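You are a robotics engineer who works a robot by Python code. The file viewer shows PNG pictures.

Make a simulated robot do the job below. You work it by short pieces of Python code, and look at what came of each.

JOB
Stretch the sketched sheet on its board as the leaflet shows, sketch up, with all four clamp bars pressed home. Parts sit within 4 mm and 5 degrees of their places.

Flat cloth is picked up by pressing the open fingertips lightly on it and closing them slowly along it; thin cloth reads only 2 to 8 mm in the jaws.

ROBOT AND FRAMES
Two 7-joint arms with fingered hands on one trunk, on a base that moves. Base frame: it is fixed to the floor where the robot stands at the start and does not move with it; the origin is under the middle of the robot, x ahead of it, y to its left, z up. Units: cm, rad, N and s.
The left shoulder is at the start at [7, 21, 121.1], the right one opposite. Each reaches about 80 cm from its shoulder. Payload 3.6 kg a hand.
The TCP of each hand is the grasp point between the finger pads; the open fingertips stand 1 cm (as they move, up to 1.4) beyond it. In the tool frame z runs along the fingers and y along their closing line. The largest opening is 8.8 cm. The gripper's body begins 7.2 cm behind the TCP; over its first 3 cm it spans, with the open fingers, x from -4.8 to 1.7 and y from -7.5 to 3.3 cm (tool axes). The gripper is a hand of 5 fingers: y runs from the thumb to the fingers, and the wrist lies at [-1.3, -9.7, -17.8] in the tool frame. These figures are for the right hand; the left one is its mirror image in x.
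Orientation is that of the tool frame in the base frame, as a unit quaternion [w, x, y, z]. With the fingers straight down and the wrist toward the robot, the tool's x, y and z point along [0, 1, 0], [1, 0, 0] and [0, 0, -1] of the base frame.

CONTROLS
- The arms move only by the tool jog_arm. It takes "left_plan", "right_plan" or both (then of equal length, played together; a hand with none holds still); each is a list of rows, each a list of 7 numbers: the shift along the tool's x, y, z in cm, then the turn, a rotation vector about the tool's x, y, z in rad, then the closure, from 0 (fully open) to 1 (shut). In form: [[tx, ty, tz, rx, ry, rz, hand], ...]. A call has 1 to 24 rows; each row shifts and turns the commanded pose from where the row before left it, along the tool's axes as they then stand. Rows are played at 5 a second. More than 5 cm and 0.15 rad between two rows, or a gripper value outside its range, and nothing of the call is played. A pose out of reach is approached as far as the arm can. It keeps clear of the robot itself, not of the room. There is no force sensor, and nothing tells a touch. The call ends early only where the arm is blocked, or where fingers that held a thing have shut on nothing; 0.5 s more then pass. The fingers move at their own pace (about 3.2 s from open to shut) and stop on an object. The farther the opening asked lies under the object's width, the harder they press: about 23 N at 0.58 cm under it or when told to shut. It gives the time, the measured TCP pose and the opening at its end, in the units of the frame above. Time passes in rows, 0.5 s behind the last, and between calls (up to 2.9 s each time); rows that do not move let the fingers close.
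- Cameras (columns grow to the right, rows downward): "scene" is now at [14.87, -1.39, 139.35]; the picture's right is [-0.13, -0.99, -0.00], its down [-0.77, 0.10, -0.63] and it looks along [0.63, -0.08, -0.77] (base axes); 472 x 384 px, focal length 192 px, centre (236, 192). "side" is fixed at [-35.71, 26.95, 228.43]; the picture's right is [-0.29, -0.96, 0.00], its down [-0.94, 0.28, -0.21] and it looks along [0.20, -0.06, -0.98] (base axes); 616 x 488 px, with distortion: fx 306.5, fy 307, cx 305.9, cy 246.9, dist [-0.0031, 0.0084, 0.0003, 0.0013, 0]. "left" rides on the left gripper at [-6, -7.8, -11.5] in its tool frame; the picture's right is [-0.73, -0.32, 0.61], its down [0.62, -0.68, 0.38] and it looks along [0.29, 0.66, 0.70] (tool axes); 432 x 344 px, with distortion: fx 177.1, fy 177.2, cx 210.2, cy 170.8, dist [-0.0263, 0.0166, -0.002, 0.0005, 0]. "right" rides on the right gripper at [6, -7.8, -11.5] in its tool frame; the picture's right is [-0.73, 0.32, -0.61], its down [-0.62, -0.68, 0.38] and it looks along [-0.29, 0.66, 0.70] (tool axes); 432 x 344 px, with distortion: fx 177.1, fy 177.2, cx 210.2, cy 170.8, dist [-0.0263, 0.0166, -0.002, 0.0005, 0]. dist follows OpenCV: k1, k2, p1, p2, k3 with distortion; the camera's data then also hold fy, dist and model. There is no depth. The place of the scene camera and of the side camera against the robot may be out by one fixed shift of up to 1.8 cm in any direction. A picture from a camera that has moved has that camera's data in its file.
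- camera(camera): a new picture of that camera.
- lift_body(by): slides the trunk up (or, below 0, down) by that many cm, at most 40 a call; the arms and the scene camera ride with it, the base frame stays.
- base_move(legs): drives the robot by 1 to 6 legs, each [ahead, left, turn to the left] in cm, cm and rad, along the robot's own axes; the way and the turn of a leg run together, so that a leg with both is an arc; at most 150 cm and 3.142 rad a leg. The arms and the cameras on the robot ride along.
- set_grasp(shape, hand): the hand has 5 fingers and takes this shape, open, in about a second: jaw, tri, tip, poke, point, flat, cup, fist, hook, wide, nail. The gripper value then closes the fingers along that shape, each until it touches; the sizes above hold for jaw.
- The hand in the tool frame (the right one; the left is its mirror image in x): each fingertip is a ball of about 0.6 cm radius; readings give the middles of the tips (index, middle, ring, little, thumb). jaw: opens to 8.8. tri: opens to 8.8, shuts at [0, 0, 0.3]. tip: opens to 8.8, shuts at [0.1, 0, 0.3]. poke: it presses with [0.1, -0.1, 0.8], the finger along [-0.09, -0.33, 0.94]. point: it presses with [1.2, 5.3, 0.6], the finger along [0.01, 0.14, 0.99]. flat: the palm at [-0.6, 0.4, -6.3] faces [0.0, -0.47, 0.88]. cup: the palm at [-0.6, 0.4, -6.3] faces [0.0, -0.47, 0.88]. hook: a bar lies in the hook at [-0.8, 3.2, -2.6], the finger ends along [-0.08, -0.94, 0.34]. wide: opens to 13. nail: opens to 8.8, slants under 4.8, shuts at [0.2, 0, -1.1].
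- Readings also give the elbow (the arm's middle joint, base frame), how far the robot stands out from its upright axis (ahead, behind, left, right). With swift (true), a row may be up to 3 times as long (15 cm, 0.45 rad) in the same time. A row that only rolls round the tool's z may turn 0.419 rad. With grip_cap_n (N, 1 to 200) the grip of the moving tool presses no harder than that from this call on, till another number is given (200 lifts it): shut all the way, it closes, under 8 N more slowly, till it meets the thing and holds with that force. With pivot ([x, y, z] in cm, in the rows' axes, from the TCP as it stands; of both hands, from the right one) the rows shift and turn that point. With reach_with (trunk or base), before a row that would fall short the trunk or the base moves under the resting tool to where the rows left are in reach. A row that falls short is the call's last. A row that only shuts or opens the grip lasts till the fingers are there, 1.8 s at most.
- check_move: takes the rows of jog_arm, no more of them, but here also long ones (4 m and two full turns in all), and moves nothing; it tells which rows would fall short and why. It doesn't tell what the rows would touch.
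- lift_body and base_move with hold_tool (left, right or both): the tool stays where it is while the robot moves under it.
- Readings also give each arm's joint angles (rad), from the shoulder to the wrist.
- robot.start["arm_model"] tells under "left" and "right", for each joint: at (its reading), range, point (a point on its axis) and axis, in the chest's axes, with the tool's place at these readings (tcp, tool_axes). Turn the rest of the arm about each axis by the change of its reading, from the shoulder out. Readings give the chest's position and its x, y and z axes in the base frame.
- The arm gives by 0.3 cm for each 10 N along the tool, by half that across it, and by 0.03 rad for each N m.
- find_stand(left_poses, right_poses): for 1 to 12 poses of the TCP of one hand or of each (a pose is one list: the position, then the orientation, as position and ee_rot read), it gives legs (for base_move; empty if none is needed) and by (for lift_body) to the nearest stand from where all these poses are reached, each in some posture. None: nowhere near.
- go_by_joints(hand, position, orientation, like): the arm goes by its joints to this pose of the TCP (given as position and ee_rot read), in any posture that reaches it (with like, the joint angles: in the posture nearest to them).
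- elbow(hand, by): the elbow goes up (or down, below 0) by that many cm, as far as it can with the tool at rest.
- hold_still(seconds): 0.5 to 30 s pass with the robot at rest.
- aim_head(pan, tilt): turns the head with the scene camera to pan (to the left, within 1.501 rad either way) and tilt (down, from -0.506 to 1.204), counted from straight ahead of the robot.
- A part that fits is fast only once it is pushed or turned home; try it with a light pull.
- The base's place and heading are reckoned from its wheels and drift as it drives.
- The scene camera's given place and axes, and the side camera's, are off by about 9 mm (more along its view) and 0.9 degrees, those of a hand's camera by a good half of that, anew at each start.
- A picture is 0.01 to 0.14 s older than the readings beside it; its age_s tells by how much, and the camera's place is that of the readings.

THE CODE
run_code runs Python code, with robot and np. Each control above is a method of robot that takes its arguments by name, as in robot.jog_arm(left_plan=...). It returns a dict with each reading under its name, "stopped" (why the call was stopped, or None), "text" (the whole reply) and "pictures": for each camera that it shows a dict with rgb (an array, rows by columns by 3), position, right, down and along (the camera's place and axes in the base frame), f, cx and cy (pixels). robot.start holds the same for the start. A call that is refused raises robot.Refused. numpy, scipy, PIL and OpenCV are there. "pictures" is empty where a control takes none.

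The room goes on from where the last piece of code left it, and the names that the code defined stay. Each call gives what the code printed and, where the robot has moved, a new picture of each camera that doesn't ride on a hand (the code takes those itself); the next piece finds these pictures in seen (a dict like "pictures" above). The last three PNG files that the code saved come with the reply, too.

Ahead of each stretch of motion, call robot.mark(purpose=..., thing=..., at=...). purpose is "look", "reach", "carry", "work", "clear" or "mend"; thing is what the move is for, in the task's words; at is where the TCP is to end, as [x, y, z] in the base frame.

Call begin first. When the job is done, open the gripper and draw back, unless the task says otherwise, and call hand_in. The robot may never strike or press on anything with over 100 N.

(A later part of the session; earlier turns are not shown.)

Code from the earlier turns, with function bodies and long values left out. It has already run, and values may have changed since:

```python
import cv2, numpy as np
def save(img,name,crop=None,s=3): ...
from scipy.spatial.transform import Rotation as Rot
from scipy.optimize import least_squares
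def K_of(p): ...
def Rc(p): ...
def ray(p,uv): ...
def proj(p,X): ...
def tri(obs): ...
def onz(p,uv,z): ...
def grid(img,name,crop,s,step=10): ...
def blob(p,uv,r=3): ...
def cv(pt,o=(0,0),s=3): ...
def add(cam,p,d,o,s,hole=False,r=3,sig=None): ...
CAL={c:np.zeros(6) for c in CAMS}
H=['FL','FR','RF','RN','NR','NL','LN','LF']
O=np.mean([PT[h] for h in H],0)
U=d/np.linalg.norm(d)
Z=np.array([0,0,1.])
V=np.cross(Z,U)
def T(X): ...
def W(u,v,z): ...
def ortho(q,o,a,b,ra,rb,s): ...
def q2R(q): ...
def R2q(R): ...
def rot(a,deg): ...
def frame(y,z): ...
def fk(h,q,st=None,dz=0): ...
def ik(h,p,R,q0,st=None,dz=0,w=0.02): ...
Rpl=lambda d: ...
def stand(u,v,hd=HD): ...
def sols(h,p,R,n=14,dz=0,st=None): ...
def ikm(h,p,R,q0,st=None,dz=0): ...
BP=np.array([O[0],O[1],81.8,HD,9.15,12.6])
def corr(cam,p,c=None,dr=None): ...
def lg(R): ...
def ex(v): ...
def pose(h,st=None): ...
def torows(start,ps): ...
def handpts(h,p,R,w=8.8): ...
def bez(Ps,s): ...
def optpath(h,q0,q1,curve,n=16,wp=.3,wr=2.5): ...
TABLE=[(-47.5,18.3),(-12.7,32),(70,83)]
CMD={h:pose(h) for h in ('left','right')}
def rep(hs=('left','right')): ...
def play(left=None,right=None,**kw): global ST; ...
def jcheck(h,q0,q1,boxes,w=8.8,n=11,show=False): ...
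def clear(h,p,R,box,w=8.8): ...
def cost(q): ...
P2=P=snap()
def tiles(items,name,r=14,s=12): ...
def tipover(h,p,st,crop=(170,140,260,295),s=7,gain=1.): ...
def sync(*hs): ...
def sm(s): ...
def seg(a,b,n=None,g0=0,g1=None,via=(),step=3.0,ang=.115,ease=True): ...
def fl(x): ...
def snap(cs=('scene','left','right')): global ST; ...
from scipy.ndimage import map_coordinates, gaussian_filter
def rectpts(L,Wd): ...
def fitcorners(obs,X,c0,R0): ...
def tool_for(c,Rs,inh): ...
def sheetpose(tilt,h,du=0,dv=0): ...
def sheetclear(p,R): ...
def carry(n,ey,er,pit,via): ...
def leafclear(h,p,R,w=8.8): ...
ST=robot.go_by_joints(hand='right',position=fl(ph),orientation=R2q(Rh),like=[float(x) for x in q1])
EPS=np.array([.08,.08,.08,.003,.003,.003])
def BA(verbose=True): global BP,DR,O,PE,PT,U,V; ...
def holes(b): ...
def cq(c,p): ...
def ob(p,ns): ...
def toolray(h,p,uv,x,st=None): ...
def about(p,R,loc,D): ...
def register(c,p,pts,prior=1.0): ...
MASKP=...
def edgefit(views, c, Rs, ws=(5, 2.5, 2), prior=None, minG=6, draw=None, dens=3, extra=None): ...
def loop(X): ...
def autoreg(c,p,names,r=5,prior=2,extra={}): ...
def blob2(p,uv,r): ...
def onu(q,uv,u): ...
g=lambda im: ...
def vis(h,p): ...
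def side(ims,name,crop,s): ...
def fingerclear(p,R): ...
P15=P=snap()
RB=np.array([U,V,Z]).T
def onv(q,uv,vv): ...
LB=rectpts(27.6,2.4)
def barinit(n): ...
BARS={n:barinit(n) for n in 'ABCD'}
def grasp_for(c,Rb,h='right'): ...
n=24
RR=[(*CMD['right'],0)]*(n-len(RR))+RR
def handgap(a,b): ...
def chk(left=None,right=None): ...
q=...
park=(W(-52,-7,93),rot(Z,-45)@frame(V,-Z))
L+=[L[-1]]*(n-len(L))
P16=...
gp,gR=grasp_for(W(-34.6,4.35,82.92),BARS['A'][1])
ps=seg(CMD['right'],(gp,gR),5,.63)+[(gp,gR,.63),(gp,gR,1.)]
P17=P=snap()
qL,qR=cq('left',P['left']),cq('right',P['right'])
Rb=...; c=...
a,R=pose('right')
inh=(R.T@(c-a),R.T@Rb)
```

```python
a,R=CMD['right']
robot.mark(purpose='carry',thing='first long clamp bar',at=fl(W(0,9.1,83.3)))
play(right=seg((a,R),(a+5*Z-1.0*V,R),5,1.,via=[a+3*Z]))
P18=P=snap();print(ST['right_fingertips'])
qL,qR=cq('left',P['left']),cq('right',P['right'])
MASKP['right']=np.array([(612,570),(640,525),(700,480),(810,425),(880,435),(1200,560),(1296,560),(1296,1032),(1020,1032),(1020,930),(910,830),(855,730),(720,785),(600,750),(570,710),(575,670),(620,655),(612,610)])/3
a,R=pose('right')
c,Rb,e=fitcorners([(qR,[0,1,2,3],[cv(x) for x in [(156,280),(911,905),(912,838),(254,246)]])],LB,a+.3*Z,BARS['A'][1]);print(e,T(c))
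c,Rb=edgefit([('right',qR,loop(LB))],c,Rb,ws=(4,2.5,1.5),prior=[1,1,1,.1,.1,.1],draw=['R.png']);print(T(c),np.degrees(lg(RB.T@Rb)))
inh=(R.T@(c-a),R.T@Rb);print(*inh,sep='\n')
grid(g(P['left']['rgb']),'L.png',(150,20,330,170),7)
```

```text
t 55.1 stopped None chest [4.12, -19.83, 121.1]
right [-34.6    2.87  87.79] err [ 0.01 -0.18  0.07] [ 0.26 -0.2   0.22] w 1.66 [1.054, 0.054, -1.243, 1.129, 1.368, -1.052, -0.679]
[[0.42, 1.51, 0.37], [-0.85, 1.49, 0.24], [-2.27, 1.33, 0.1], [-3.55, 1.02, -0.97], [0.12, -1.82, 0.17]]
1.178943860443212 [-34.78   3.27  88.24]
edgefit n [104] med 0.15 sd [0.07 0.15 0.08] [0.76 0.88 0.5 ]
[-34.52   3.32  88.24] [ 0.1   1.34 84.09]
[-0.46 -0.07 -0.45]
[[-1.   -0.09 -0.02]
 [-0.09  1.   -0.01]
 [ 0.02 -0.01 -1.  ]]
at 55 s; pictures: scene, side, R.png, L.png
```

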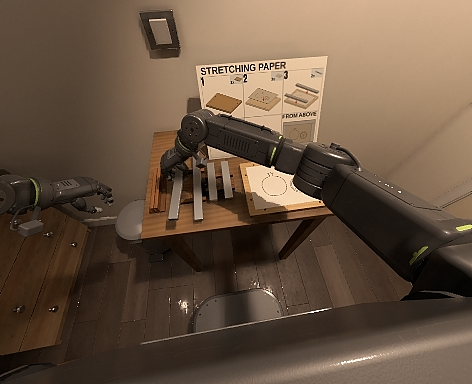

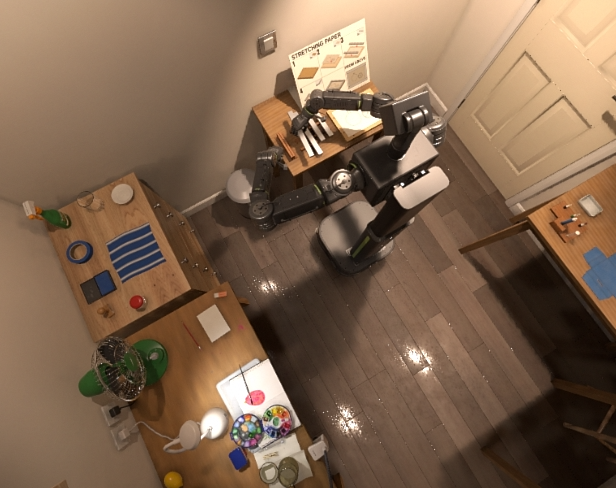

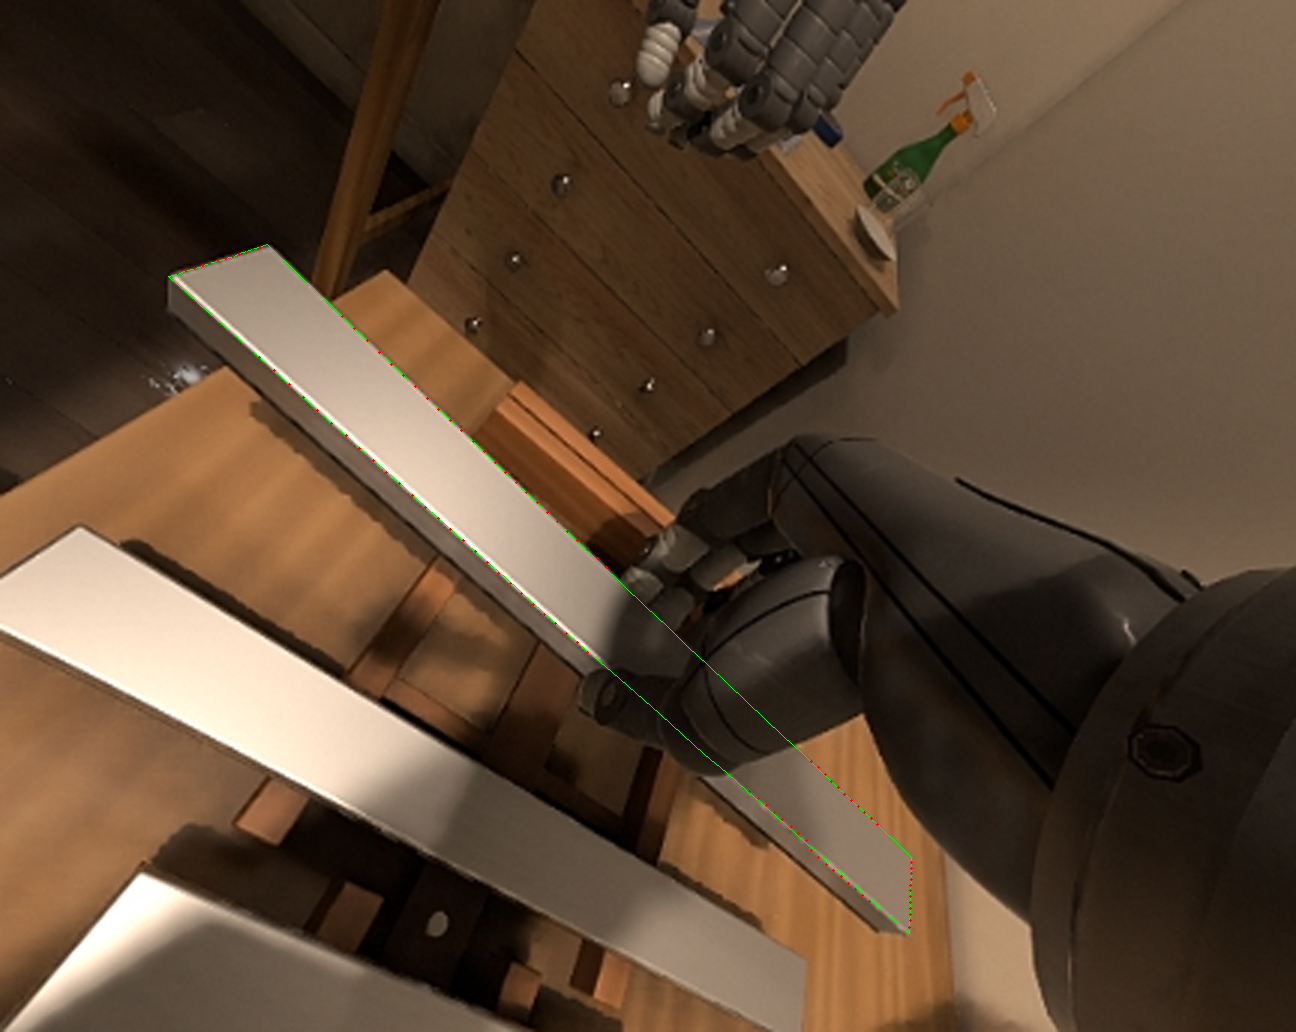

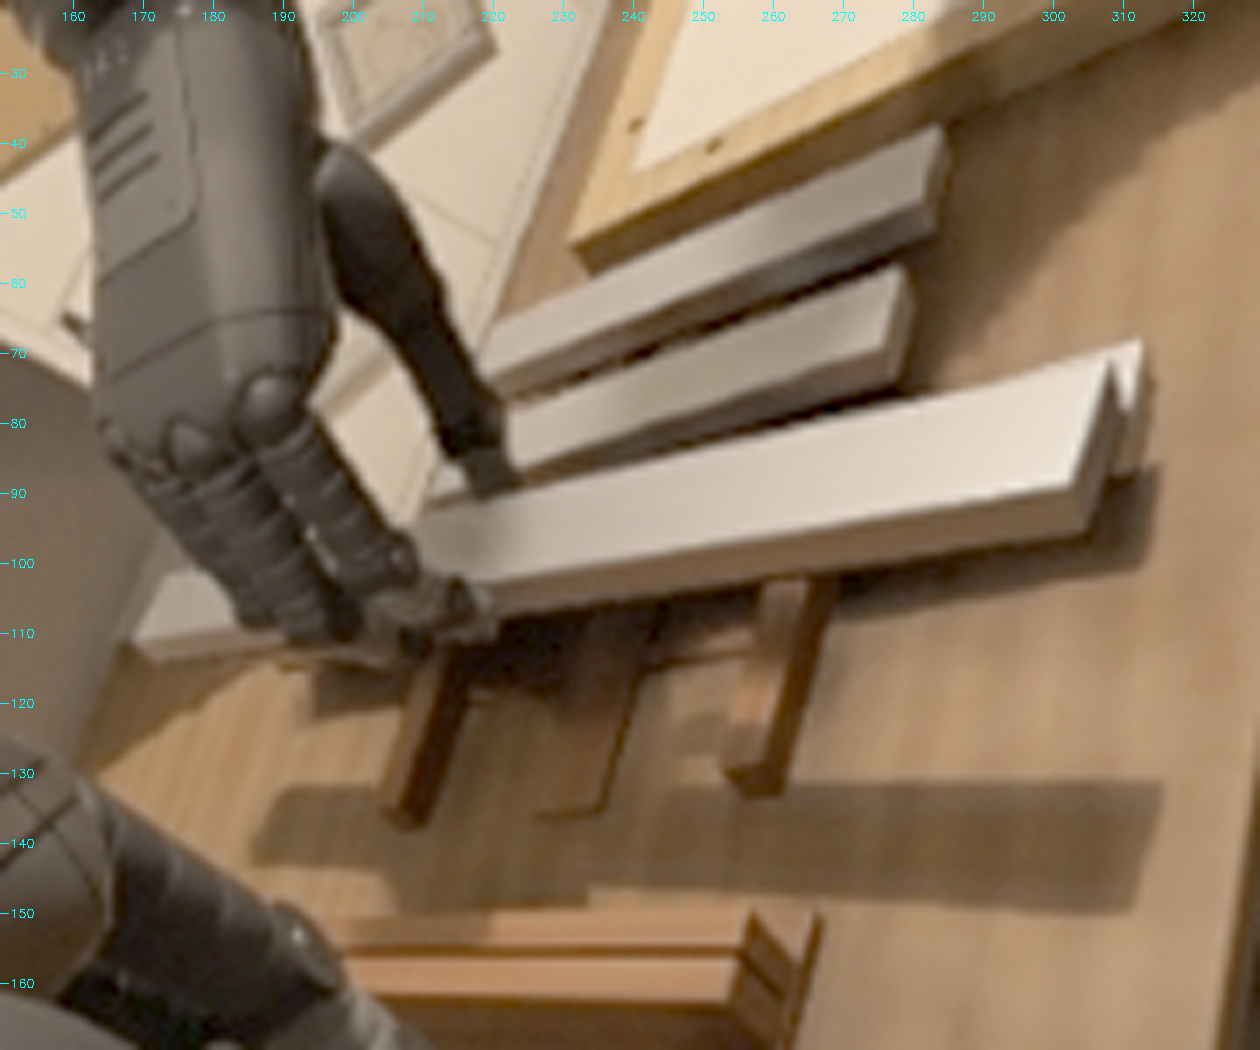

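```python
c,Rb=edgefit([('right',qR,loop(LB)),('left',qL,loop(LB))],c,Rb,ws=(2.5,1.5),prior=[1,1,1,.1,.1,.1]);print(T(c),np.degrees(lg(RB.T@Rb)))
a,R=pose('right');inh=(R.T@(c-a),R.T@Rb);print(*inh,sep='\n')
sync()
ZH=O[2]+.13+1.2
tg=tool_for(W(0,BP[4],ZH+1.8),RB,inh)
RR=seg(CMD['right'],tg,18,1.,via=[W(-22,-2,89),W(0,5,88)])
lp=(W(-18,4,88.5),rot(Z,-45)@frame(V,-Z))
L=[(*CMD['left'],.85)]*4+seg(CMD['left'],lp,16,.85,1.,via=[W(-35,-3,93)]);RR+=[RR[-1]]*2
def barclear(p,R,X=LB):
    Y=np.array([T(x) for x in p+(inh[0]+X@inh[1].T)@R.T]);return Y[:,2].min()-2.2-82.92,((15+.58*(Y[:,2]-1.2-80.5)-Y[:,1])*.865).min()
print(np.array([barclear(p,R) for p,R,_ in RR]).T,min(handgap(a,b) for a,b in zip(L,RR)))
if chk(L,RR) and min(handgap(a,b) for a,b in zip(L,RR))>5:
    robot.mark(purpose='carry',thing='first long clamp bar',at=fl(tg[0]))
    play(L,RR)
    P19=P=snap();save(P['right']['rgb'],'R.png');save(P['left']['rgb'],'L.png')
```

```text
edgefit n [105, 100] med 0.3 sd [0.02 0.02 0.01] [0.12 0.64 0.12]
[-34.6    3.17  88.15] [ 0.68  0.84 83.66]
[-0.3   0.01 -0.36]
[[-1.   -0.1  -0.01]
 [-0.1   0.99 -0.01]
 [ 0.01 -0.01 -1.  ]]
[[3.08 3.2  3.3  3.39 3.44 3.45 3.4  3.3  3.13 2.9  2.61 2.28 1.92 1.53 1.13 0.76 0.41 0.13 0.13 0.13]
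 [1.94 2.45 2.98 3.49 3.95 4.34 4.65 4.89 5.07 5.2  5.3  5.37 5.44 5.51 5.59 5.67 5.76 5.84 5.84 5.84]] 7.620869961628813
max step [(np.float64(2.82), np.float64(0.0)), (np.float64(3.12), np.float64(0.101))]
every row is in reach
t 60.5 stopped None chest [4.29, -20.09, 121.0]
left [-17.88   4.11  88.7 ] err [0.12 0.11 0.2 ] [ 0.16 -0.04  0.02] w 0.0 [1.47, 0.363, -1.901, 1.627, 0.958, -0.695, 0.812]
right [-0.33  9.35 84.72] err [-0.04  0.29 -0.16] [0.08 0.27 0.07] w 1.62 [0.787, 0.77, -1.035, 1.63, 0.625, -1.044, 0.737]
at 61 s; pictures: scene, side, R.png, L.png
```

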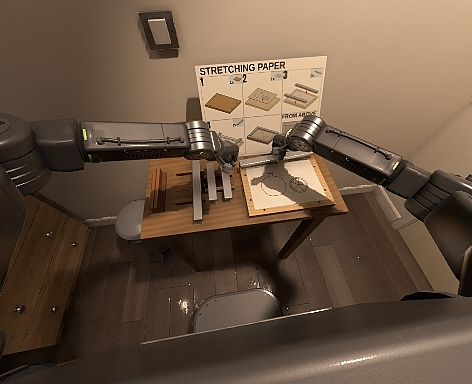

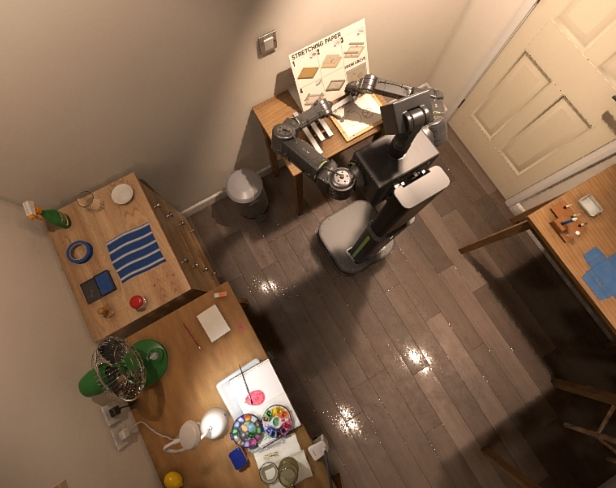

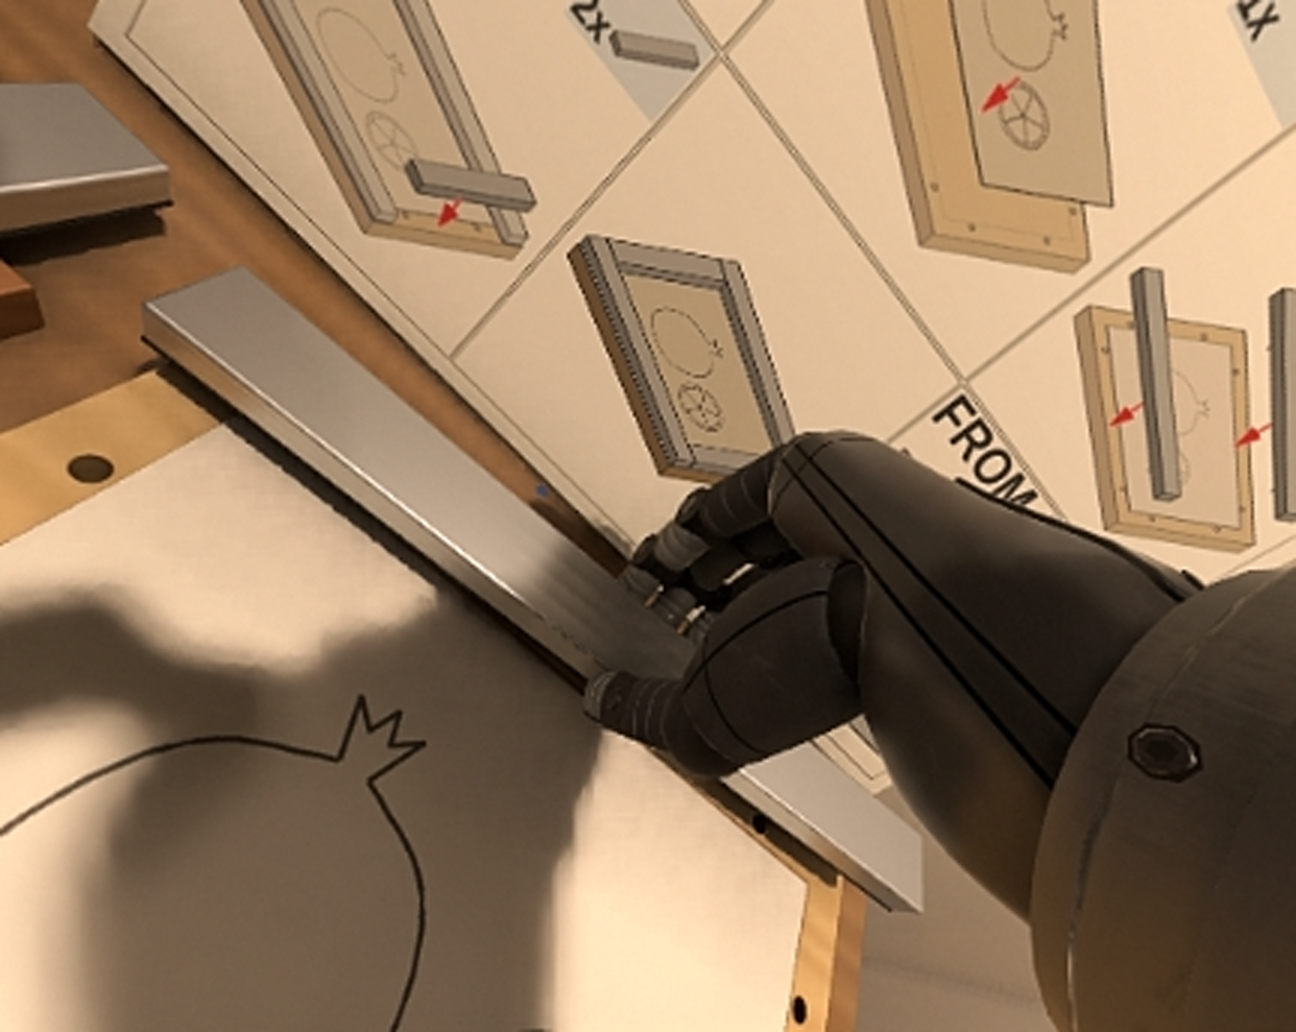

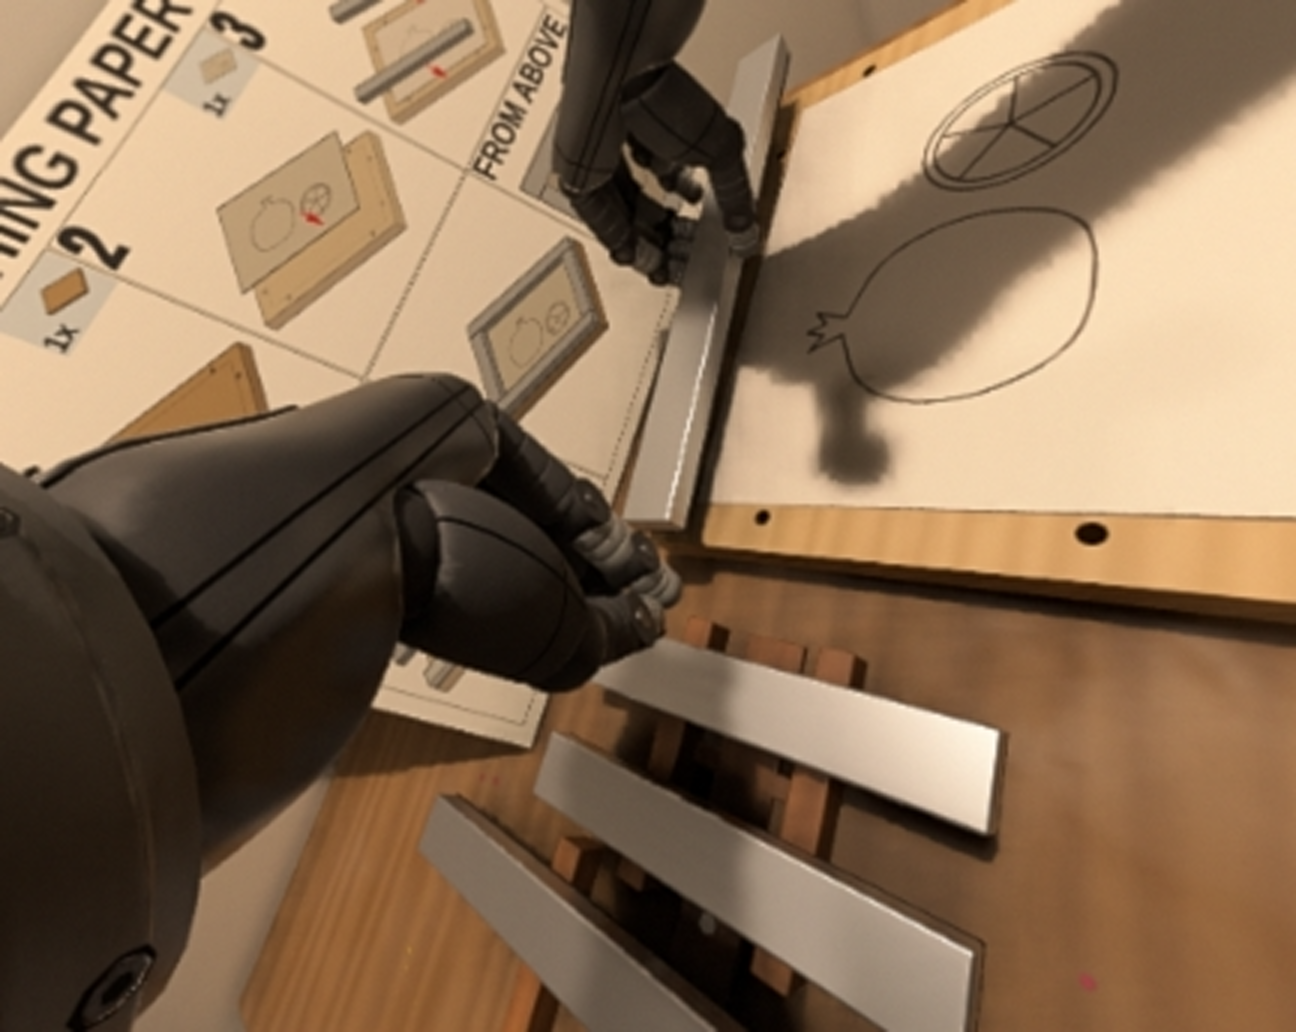

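```python
ql15,qr15=cq('left',P15['left']),cq('right',P15['right'])
for k,(r_,l_) in dict(k1=((-4.36,3.38),(-4.23,3.27)),k2=((-3.5,3.39),(-3.36,3.27)),kc=((4.58,-1.68),(4.8,-1.83))).items():
    X,e=tri([(qr15,proj(qr15,W(*r_,O[2]))[0]),(ql15,proj(ql15,W(*l_,O[2]))[0])]);PT[k]=X;print(k,T(X),e)
SK={k:PT[k] for k in('k1','k2','kc')}
qR=autoreg('right',P['right'],['LF','RF'],prior=1.5,extra={k:cv(v) for k,v in dict(FR=(760,824),k1=(338,760),k2=(370,781),blue=(542,490)).items()})
qL=autoreg('left',P['left'],['LF','LN','RF'],prior=1.5,extra={k:cv(v) for k,v in dict(FR=(783,156),k1=(842,335),k2=(845,317),kc=(1012,122)).items()})
def barsegs(X,q,c,R,t=1.2):
    s=loop(X);cam=(q['position']-c)@R
    for A,B in loop(X):
        m=(A+B)/2;nrm=m/np.linalg.norm(m)
        d=cam-m
        if d@nrm>.25*abs(d[2]): s.append((A-[0,0,t],B-[0,0,t]))
    return s
c,Rb,e=fitcorners([(qR,[0,1,2,3],[cv(x) for x in [(143,304),(922,912),(921,837),(245,266)]]),(qL,[0,1,2],[cv(x) for x in [(670,520),(780,33),(739,62)]])],LB,W(0,9,85),RB);print(e,T(c),np.degrees(lg(RB.T@Rb)))
c,Rb=edgefit([('right',qR,loop(LB)),('left',qL,loop(LB))],c,Rb,ws=(2,1.5),prior=[1,1,1,.1,.1,.1]);print(T(c),np.degrees(lg(RB.T@Rb)))
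c2,Rb2=edgefit([('right',qR,barsegs(LB,qR,c,Rb)),('left',qL,barsegs(LB,qL,c,Rb))],c,Rb,ws=(2,1.5),prior=[1,1,1,.1,.1,.1],draw=['R.png','L.png']);print(T(c2),np.degrees(lg(RB.T@Rb2)))
for cc,RR_ in((c,Rb),(c2,Rb2)): print('pegs',[T(cc+RR_@[x,0,-1.9]) for x in(-9,9)])
a,R=vis('right',P['right']);print(R.T@(c-a),R.T@Rb)
```

```text
k1 [-4.3   3.29 82.25] [0.0, 0.0]
k2 [-3.44  3.3  82.26] [0.0, 0.0]
kc [ 4.58 -1.75 82.33] [0.01, 0.01]
reg right [-0.09 -0.13  0.03] [ 0.18 -0.06  0.05] res [-0.11  0.15  0.13  0.23 -0.33 -0.21  0.43 -0.11 -0.33 -0.09  0.15 -0.12]
reg left [-0.15 -0.1   0.05] [ 0.1  -0.12 -0.1 ] res [ 0.06  0.19 -0.21  0.17  0.39  0.44 -0.3   0.05  0.06 -0.38  0.25 -0.09 -0.27 -0.45]
1.0195009319441652 [-0.19  9.32 85.13] [-0.52 -1.4   2.83]
edgefit n [100, 113] med 0.15 sd [0.02 0.01 0.01] [0.65 0.09 0.1 ]
[-0.2   9.32 85.15] [ 1.4  -1.4   2.81]
edgefit n [142, 178] med 0.21 sd [0.01 0.01 0.01] [0.6  0.07 0.08]
[-0.18  9.31 85.16] [ 1.08 -1.34  2.84]
pegs [array([-9.14,  8.93, 83.03]), array([ 8.83,  9.81, 83.48])]
pegs [array([-9.13,  8.91, 83.05]), array([ 8.85,  9.79, 83.48])]
[-0.31 -0.17 -0.46] [[-1.   -0.05  0.03]
 [-0.05  1.   -0.04]
 [-0.02 -0.04 -1.  ]]
at 61 s; pictures: R.png, L.png
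```

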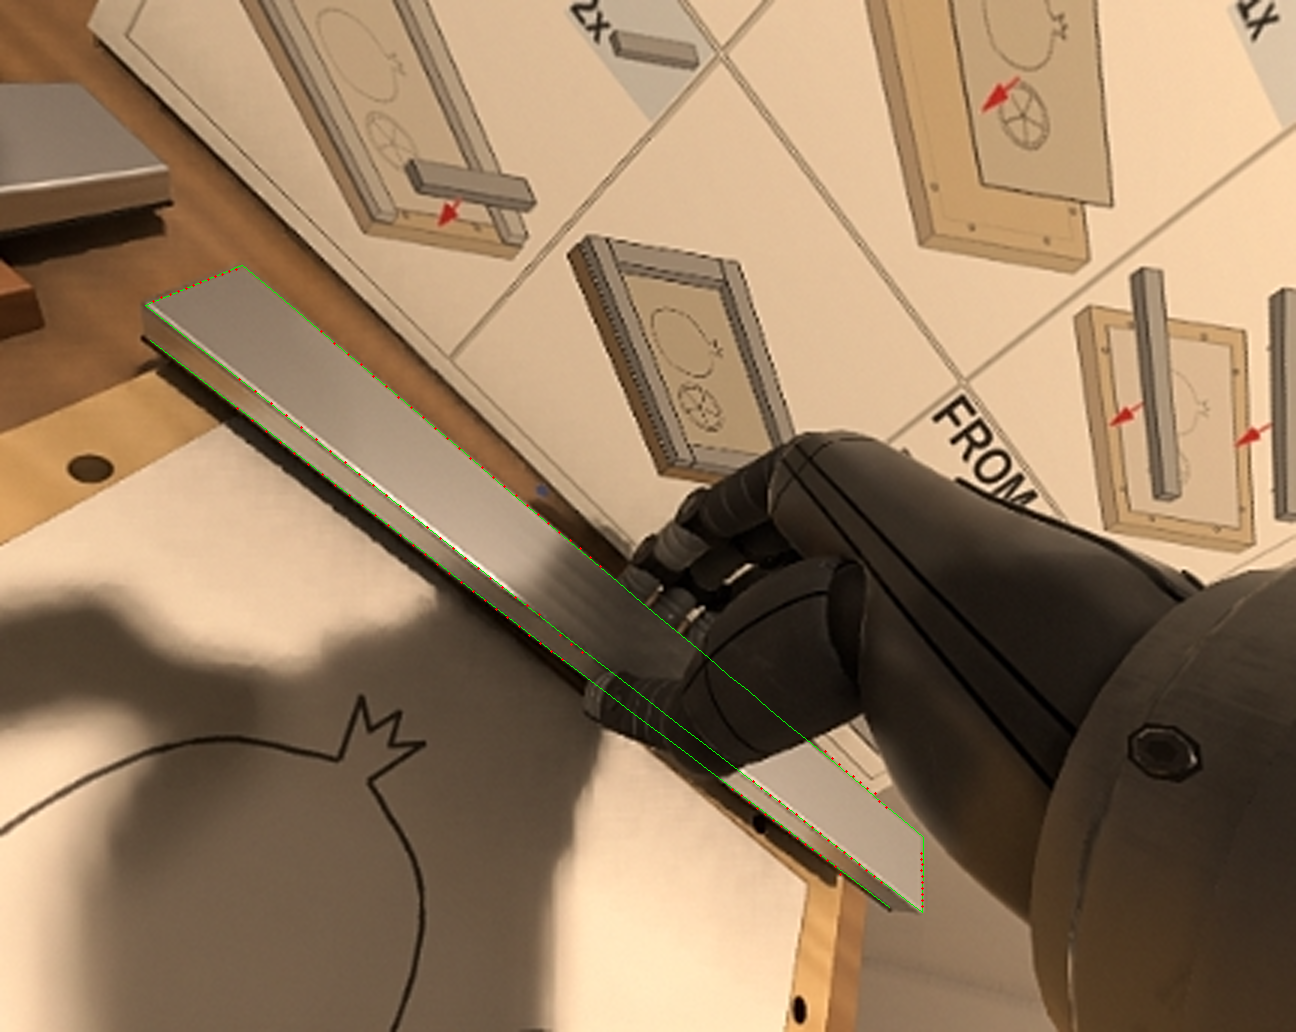

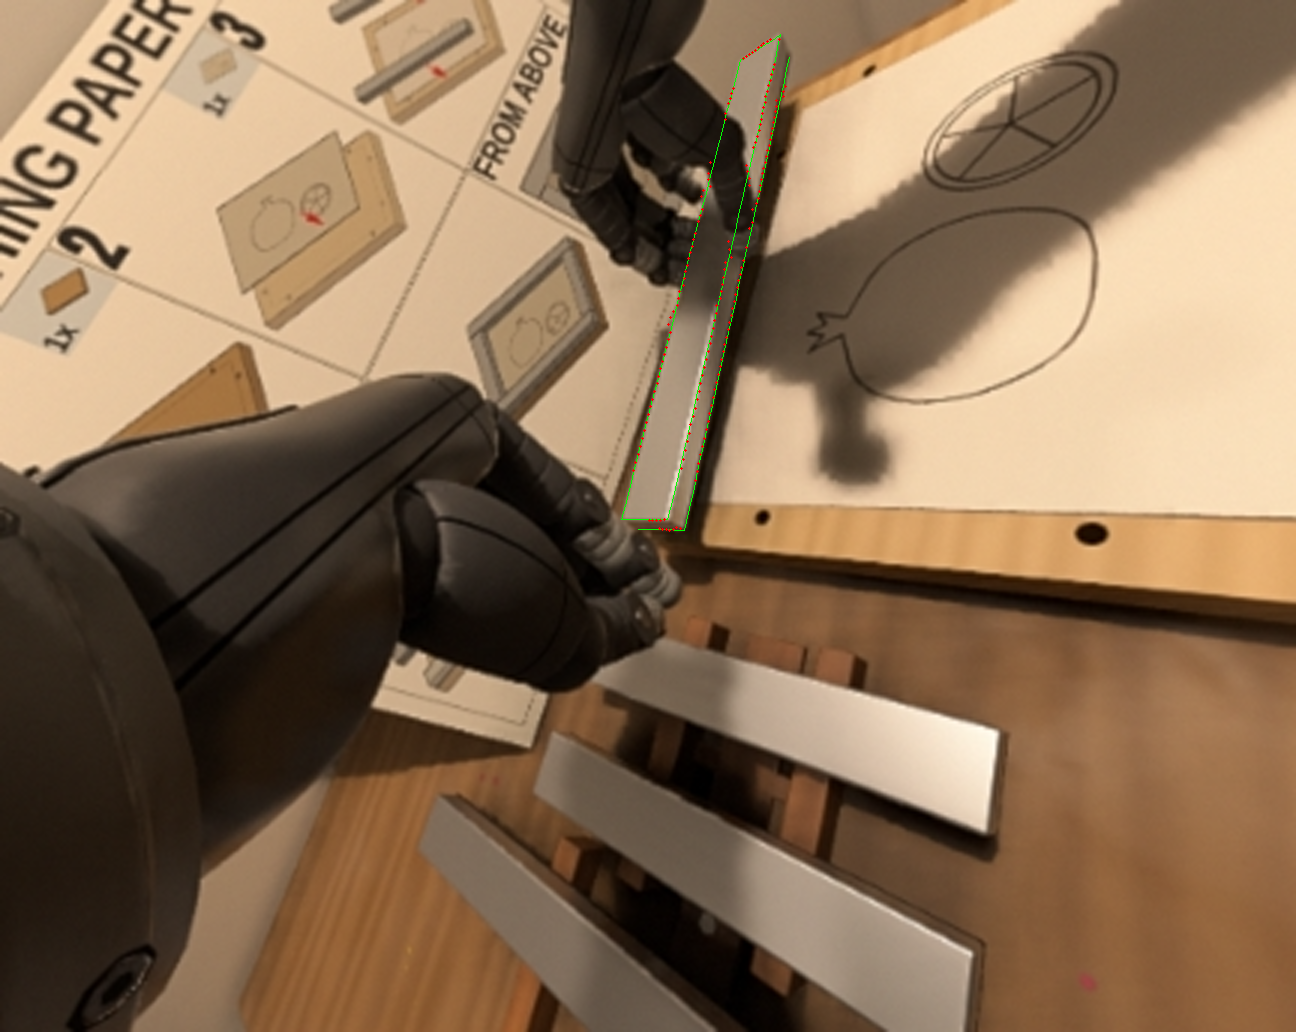

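```python
ZS=O[2]+.14
def samp(im,uv): return map_coordinates(im,[uv[:,1],uv[:,0]],order=1)
def gray(q): return gaussian_filter(q['rgb'].astype(float).mean(2),.5)
RID=[]
for cen,r0,r1,angs in (((-3.8,-.7),3.5,4.9,[a_ for a_ in range(0,360,8) if not 76<a_<106]),((4.63,-1.75),2.85,3.4,range(0,360,12))):
    pts=[]
    for an in angs:
        d=np.array([np.cos(np.radians(an)),np.sin(np.radians(an))]);rr=np.arange(r0,r1,.01);es=[]
        for q in (ql15,qr15):
            uv=proj(q,[W(*(np.array(cen)+d*x),ZS) for x in rr])
            if uv.min()<2 or uv[:,0].max()>429 or uv[:,1].max()>341: continue
            pr=samp(gray(q),uv);j=pr.argmin()
            if 5<j<len(rr)-5 and pr[j]<.9*min(pr[:j].max(),pr[j:].max()): es.append(rr[j])
        if len(es)==2: RID.append((W(*(np.array(cen)+d*np.mean(es)),ZS),-d[1]*U+d[0]*V,.17 if r0<3 else .35))
print(len(RID))
PLACED=[]
def boxpoly(q,c,R,X):
    Y=c+np.r_[X,X-[0,0,1.3]]@R.T;Y=np.concatenate([np.linspace(Y[i],Y[j],12) for i,j in((0,1),(2,3),(4,5),(6,7))]);Y=Y[(Y-q['position'])@q['along']>3]
    return cv2.convexHull(proj(q,Y).astype(np.float32)) if len(Y)>2 else None
def boardreg(cam,p,occl=(),prior=1.5,skip=()):
    im=gray(p);e=np.zeros(6);Hh,Ww=im.shape
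    oth='left' if cam=='right' else 'right';HX,Hr=handpts(oth,*pose(oth,p['st']),2.)
    for it in range(3):
        q=corr(cam,p,CAL[cam]+e);polys=[x for x in [boxpoly(q,*b) for b in list(occl)+PLACED] if x is not None]+([MASKP[cam].astype(np.float32)] if cam in MASKP else [])
        def ok(X,m):
            d=X-q['position']
            if d@q['along']<3: return False
            uv=proj(q,X)[0];d/=np.linalg.norm(d);w=HX-q['position']
            if ((np.linalg.norm(np.cross(w,d),axis=1)<Hr)&(w@d>0)).any(): return False
            return m<uv[0]<Ww-m-1 and m<uv[1]<Hh-m-1 and all(cv2.pointPolygonTest(pl,tuple(map(float,uv)),True)<-m for pl in polys)
        HP=[];names=[]
        for h in H:
            if h in skip: continue
            rad=.33*177/max(3,(PT[h]-q['position'])@q['along'])
            if ok(PT[h],rad+1.5):
                u0=proj(q,PT[h])[0];uv=blob2(p,u0,int(np.clip(rad*1.3+1.5,2,10)))
                if np.linalg.norm(uv-u0)<(6 if it==0 else 2): HP.append((PT[h],uv));names.append(h)
        RP=[]
        if it>0:
            for X,t,wd in RID:
                if not ok(X,4): continue
                nr=np.cross(t,Z);s=np.arange(-wd,wd+.001,.01);uv=proj(q,X+s[:,None]*nr);pr=samp(im,uv);j=pr.argmin()
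                if 5<j<len(s)-5 and pr[j]<.85*min(pr[:j].max(),pr[j:].max()) and .75<pr[:j].max()/pr[j:].max()<1.33:
                    m=np.clip((pr[j]+min(pr[:j].max(),pr[j:].max()))/2-pr,0,None);tg_=proj(q,X+.01*t)[0]-proj(q,X)[0];tg_/=np.linalg.norm(tg_);RP.append((X,m@uv/m.sum(),[-tg_[1],tg_[0]]))
        def f(e):
            q=corr(cam,p,CAL[cam]+e);r=[e/EPS/prior]
            if HP: r.append(((proj(q,[x[0] for x in HP])-[x[1] for x in HP])/.25).ravel())
            if RP: r.append(((proj(q,[x[0] for x in RP])-[x[1] for x in RP])*[x[2] for x in RP]).sum(1)/.9)
            return np.concatenate(r)
        s=least_squares(f,e,loss='soft_l1',f_scale=1.5);e=s.x
    PE[id(p)]=e;print('reg',cam,names,len(RP),e[:3],np.degrees(e[3:]),'hole res',np.abs(s.fun[6:6+2*len(HP)]*.25).max().round(2) if HP else None,'ridge',np.median(np.abs(s.fun[6+2*len(HP):]*.9)).round(2) if RP else None)
    return cq(cam,p)
def measure(X,c,Rb,Pp=None,cams=('right','left'),ws=(4,2.5,1.5),draw=True,prior=[1,1,1,.04,.1,.1]):
    Pp=Pp or P;qs=[boardreg(h,Pp[h],[(c,Rb,X)]) for h in cams]
    c,Rb=edgefit([(h,q,barsegs(X,q,c,Rb)) for h,q in zip(cams,qs)],c,Rb,ws=ws,prior=prior,draw=[h[0].upper()+'.png' for h in cams] if draw else None)
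    s=9 if X is LB else 5
    print('bar',T(c),np.degrees(Rot.from_matrix(RB.T@Rb).as_euler('xyz')),'pegs',[T(c+Rb@[x,0,-1.9]) for x in(-s,s)],'top over board',[round(T(c+Rb@[x,0,0])[2]-O[2],2) for x in(-s,s)]);return c,Rb
c,Rb=measure(LB,c2,Rb2,ws=(2,1.5),draw=False)
def move_bar(h,c,Rb,ct,Rt,n,gv=1.,first=None):
    a,R=CMD[h];D=Rt@Rb.T;tg=(ct+D@(pose(h)[0]-c)+(a-pose(h)[0]),D@R);return seg((a,R),tg,n,gv)
sync('right');ct=W(0,BP[4],ZH+1.1)
play(right=move_bar('right',c,Rb,ct,RB,4))
P20=P=snap();c,Rb=measure(LB,ct,RB)
```

```text
44
reg right ['RF', 'LF'] 14 [-0.08 -0.14  0.05] [ 0.1  -0.03  0.06] hole res 0.07 ridge 0.14
reg left ['RF', 'LN', 'LF'] 31 [-0.17 -0.12  0.08] [ 0.06 -0.05 -0.02] hole res 0.17 ridge 0.12
edgefit n [142, 176] med 0.18 sd [0.01 0.01 0.01] [0.58 0.07 0.08]
bar [-0.17  9.32 85.14] [ 0.6  -1.41  2.75] pegs [array([-9.11,  8.91, 83.02]), array([ 8.86,  9.77, 83.46])] top over board [np.float64(2.8), np.float64(3.25)]
t 61.9 stopped None chest [4.29, -20.1, 121.0]
right [-0.2   9.01 84.19] err [-0.03 -0.14  0.06] [-0.05 -0.11 -0.06] w 1.58 [0.766, 0.77, -1.023, 1.627, 0.613, -1.045, 0.784]
reg right ['RF', 'LF'] 14 [-0.08 -0.03 -0.06] [-0.05 -0.08  0.03] hole res 0.08 ridge 0.17
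reg left ['RF', 'LN', 'LF'] 33 [-0.17 -0.12  0.07] [ 0.04 -0.06 -0.02] hole res 0.18 ridge 0.15
edgefit n [110, 138] med 0.5 sd [0.01 0.02 0.01] [0.78 0.07 0.11]
bar [ 0.06  8.91 84.56] [ 1.22 -0.44  0.98] pegs [array([-8.92,  8.8 , 82.59]), array([ 9.08,  9.11, 82.73])] top over board [np.float64(2.37), np.float64(2.51)]
at 62 s; pictures: scene, side, R.png, L.png
```

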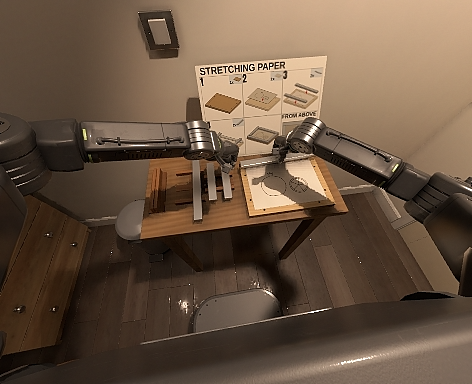

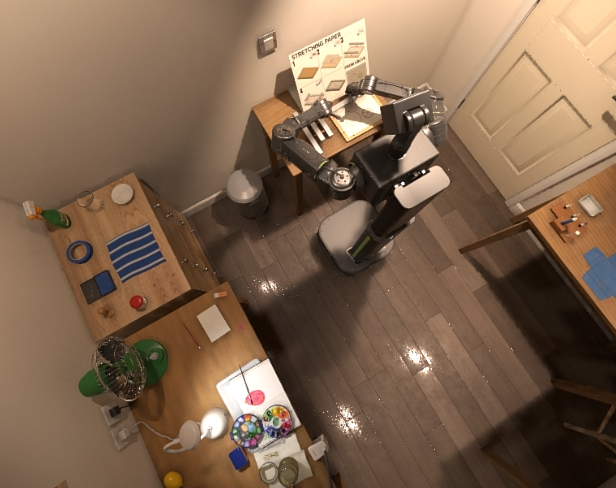

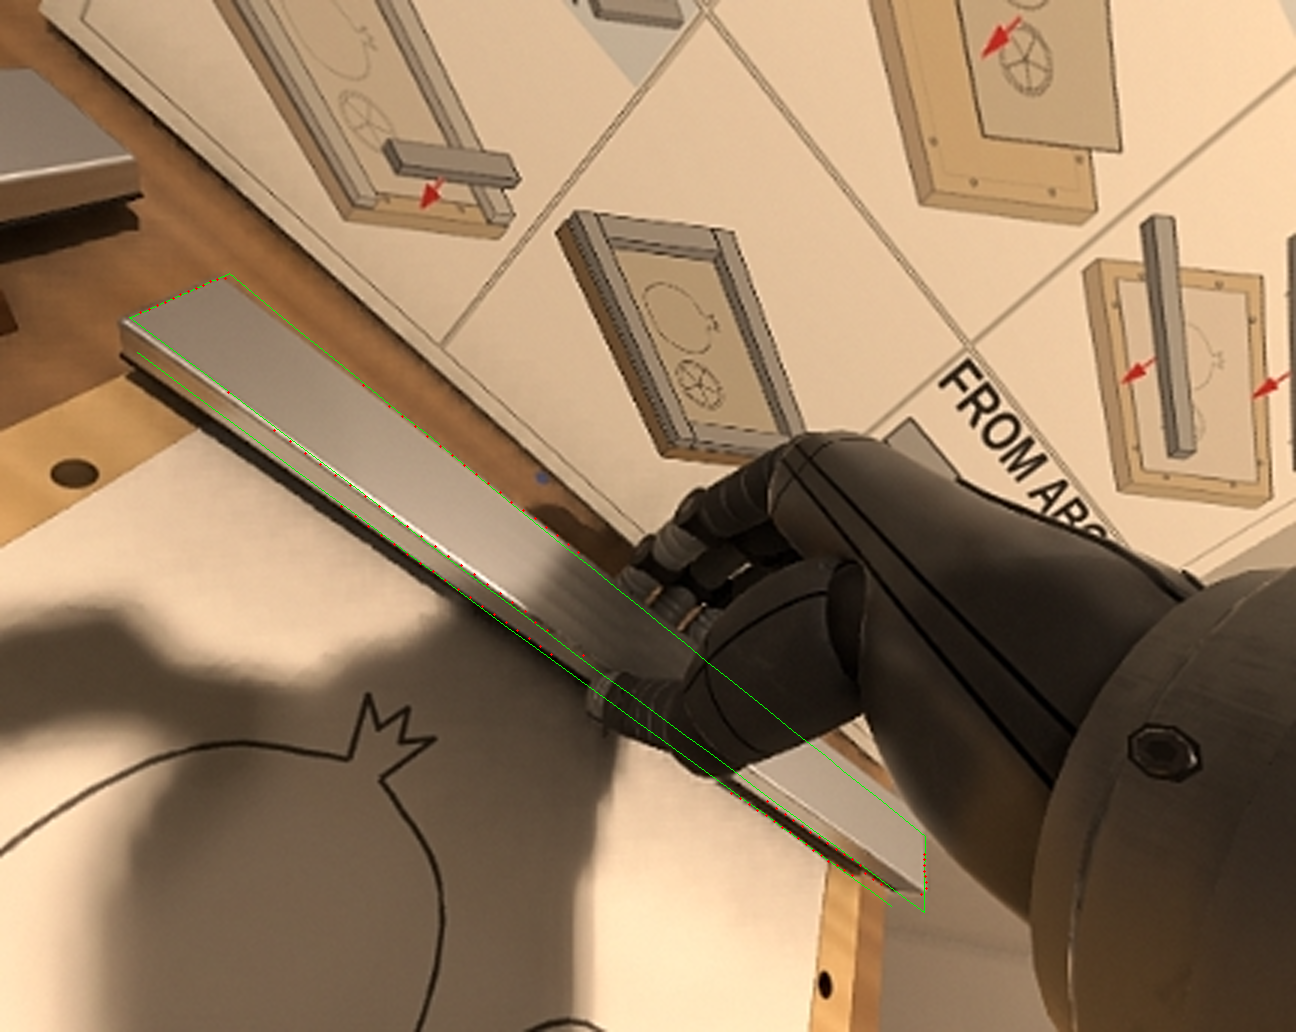

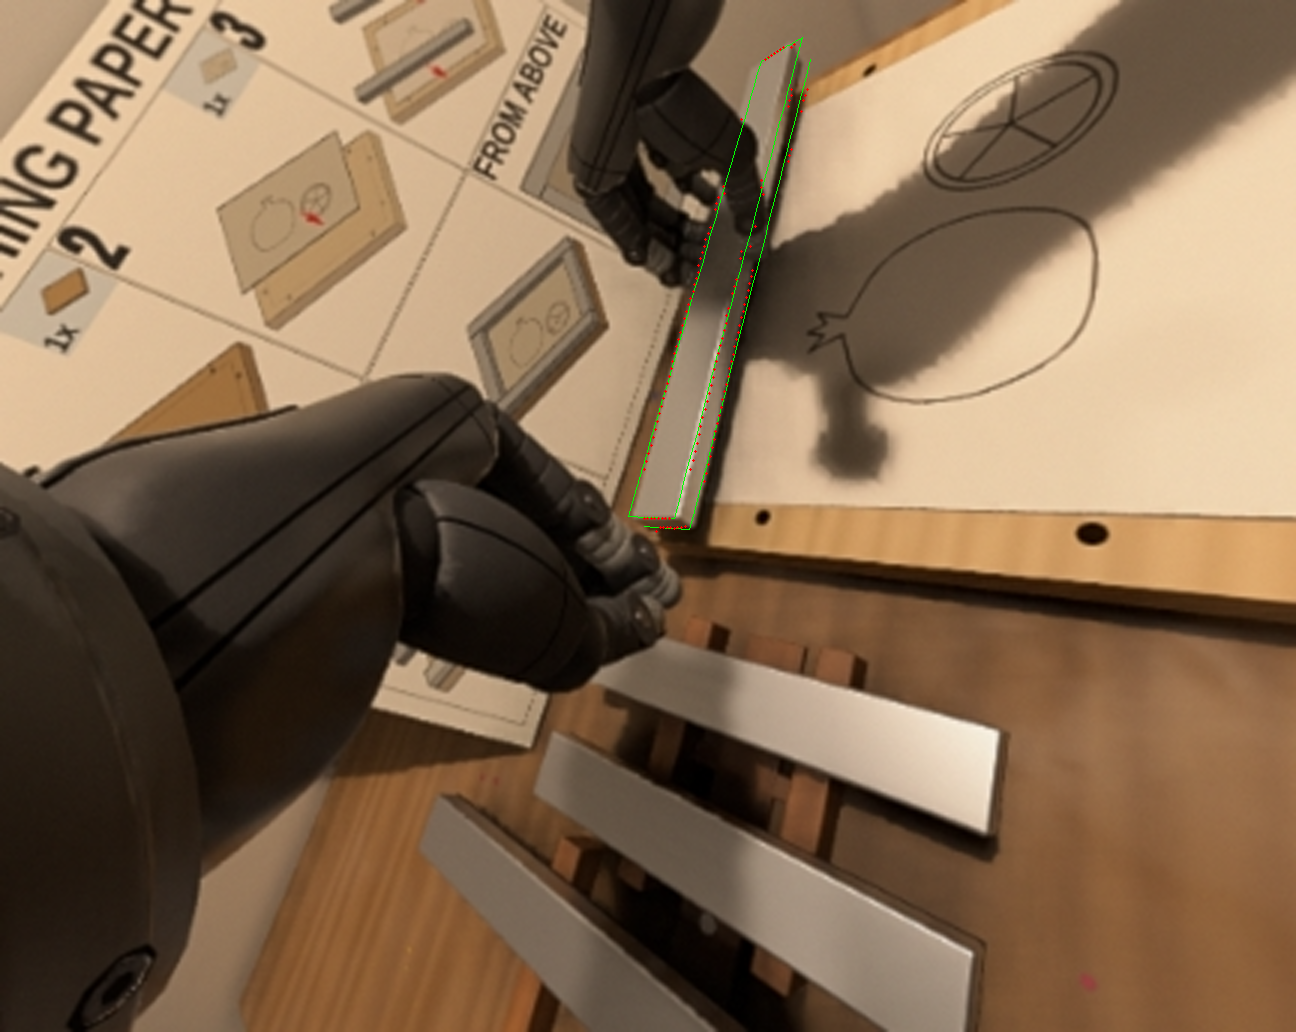

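```python
def coarse(X,c,Rb,views,yaws=np.arange(-7,7.1,.5),offs=np.arange(-.5,.51,.1),pits=(-2,-1,0,1,2)):
    G=[]
    for cam,q in views:
        im=gaussian_filter(np.sqrt(q['rgb'].astype(float)),(.8,.8,0));gy,gx=np.gradient(im,axis=(0,1))
        m=np.ones(im.shape[:2],np.uint8)
        if cam in MASKP: cv2.fillPoly(m,[MASKP[cam].astype(np.int32)],0)
        sg=barsegs(X,q,c,Rb);A=np.concatenate([np.linspace(a,b,22 if np.linalg.norm(b-a)>5 else 6)[1:-1] for a,b in sg]);D=np.concatenate([[(b-a)/np.linalg.norm(b-a)]*(20 if np.linalg.norm(b-a)>5 else 4) for a,b in sg])
        G.append((q,gx*m[...,None],gy*m[...,None],A,D))
    def score(c_,R_):
        s=0
        for q,gx,gy,A,D in G:
            uv=proj(q,c_+np.r_[A,A+.01*D]@R_.T);t=uv[len(A):]-uv[:len(A)];uv=uv[:len(A)].astype(np.float32);t/=np.linalg.norm(t,axis=1)[:,None]
            a=cv2.remap(gx,uv[None,:,0],uv[None,:,1],cv2.INTER_LINEAR)[0];b=cv2.remap(gy,uv[None,:,0],uv[None,:,1],cv2.INTER_LINEAR)[0]
            s+=np.minimum(np.linalg.norm(-a*t[:,1:2]+b*t[:,0:1],axis=1),1.2).sum()
        return s
    best=max(((score(c+o*Rb[:,1],rot(Z,y)@rot(Rb[:,1],p_)@Rb),y,o,p_) for y in yaws for o in offs for p_ in pits))
    _,y,o,p_=best;c=c+o*Rb[:,1];Rb=rot(Z,y)@rot(Rb[:,1],p_)@Rb
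    b2=max(((score(c+Rb@[x,o,z],Rb),x,o,z) for x in np.arange(-.5,.51,.1) for o in np.arange(-.3,.31,.1) for z in np.arange(-.4,.41,.1)))
    print('coarse',np.array(best),np.array(b2));return c+Rb@b2[1:],Rb
def measure(X,c,Rb,Pp=None,cams=('right','left'),ws=(2,1.5),draw=True,prior=[1,1,1,.04,.1,.1],search=True):
    Pp=Pp or P;qs=[boardreg(h,Pp[h],[(c,Rb,X*[1.03,1.3,1])]) for h in cams]
    if search: c,Rb=coarse(X,c,Rb,list(zip(cams,qs)))
    c,Rb=edgefit([(h,q,barsegs(X,q,c,Rb)) for h,q in zip(cams,qs)],c,Rb,ws=ws,prior=prior,draw=[h[0].upper()+'.png' for h in cams] if draw else None)
    s=9 if X is LB else 5
    print('bar',T(c),np.degrees(Rot.from_matrix(RB.T@Rb).as_euler('xyz')),'pegs',*[T(c+Rb@[x,0,-1.9]) for x in(-s,s)],'top over board',np.array([T(c+Rb@[x,0,0])[2]-O[2] for x in(-s,s)]));return c,Rb
c,Rb=measure(LB,ct,RB,P20,draw=False)
P21=P=snap();rep(['right']);print(ST['right_fingertips'])
c,Rb=measure(LB,c,Rb,P21)
a,R=vis('right',P['right']);print(R.T@(c-a),R.T@Rb)
```

```text
reg right ['RF', 'LF'] 14 [-0.08 -0.03 -0.06] [-0.05 -0.08  0.03] hole res 0.08 ridge 0.17
reg left ['RF', 'LN', 'LF'] 33 [-0.17 -0.12  0.07] [ 0.04 -0.06 -0.02] hole res 0.18 ridge 0.15
coarse [117.11   2.5   -0.    -1.  ] [117.11  -0.     0.    -0.  ]
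edgefit n [134, 179] med 0.18 sd [0.01 0.01 0.01] [0.59 0.07 0.08]
bar [ 0.05  9.12 84.56] [-0.3  -0.46  2.65] pegs [-8.92  8.69 82.59] [ 9.06  9.53 82.74] top over board [2.38 2.52]
t 61.9 stopped None chest [4.29, -20.1, 121.0]
right [-0.2   9.01 84.19] err [-0.03 -0.14  0.06] [-0.05 -0.11 -0.06] w 1.58 [0.766, 0.77, -1.023, 1.627, 0.613, -1.045, 0.784]
[[0.54, 1.56, 0.48], [-0.97, 1.62, 0.35], [-2.31, 1.57, -0.02], [-3.55, 1.02, -0.97], [-0.21, -1.71, 0.19]]
reg right ['RF', 'LF'] 14 [-0.09 -0.03 -0.06] [-0.05 -0.08  0.03] hole res 0.08 ridge 0.17
reg left ['RF', 'LN', 'LF'] 33 [-0.17 -0.12  0.07] [ 0.04 -0.06 -0.03] hole res 0.17 ridge 0.16
coarse [118.14   0.    -0.     0.  ] [118.38  -0.    -0.1    0.1 ]
edgefit n [134, 179] med 0.17 sd [0.01 0.01 0.01] [0.59 0.07 0.08]
bar [ 0.06  9.12 84.56] [-0.32 -0.46  2.65] pegs [-8.92  8.69 82.59] [ 9.06  9.53 82.74] top over board [2.38 2.52]
[-0.36  0.16 -0.4 ] [[-1.   -0.01  0.03]
 [-0.01  1.   -0.02]
 [-0.03 -0.02 -1.  ]]
at 62 s; pictures: R.png, L.png
```

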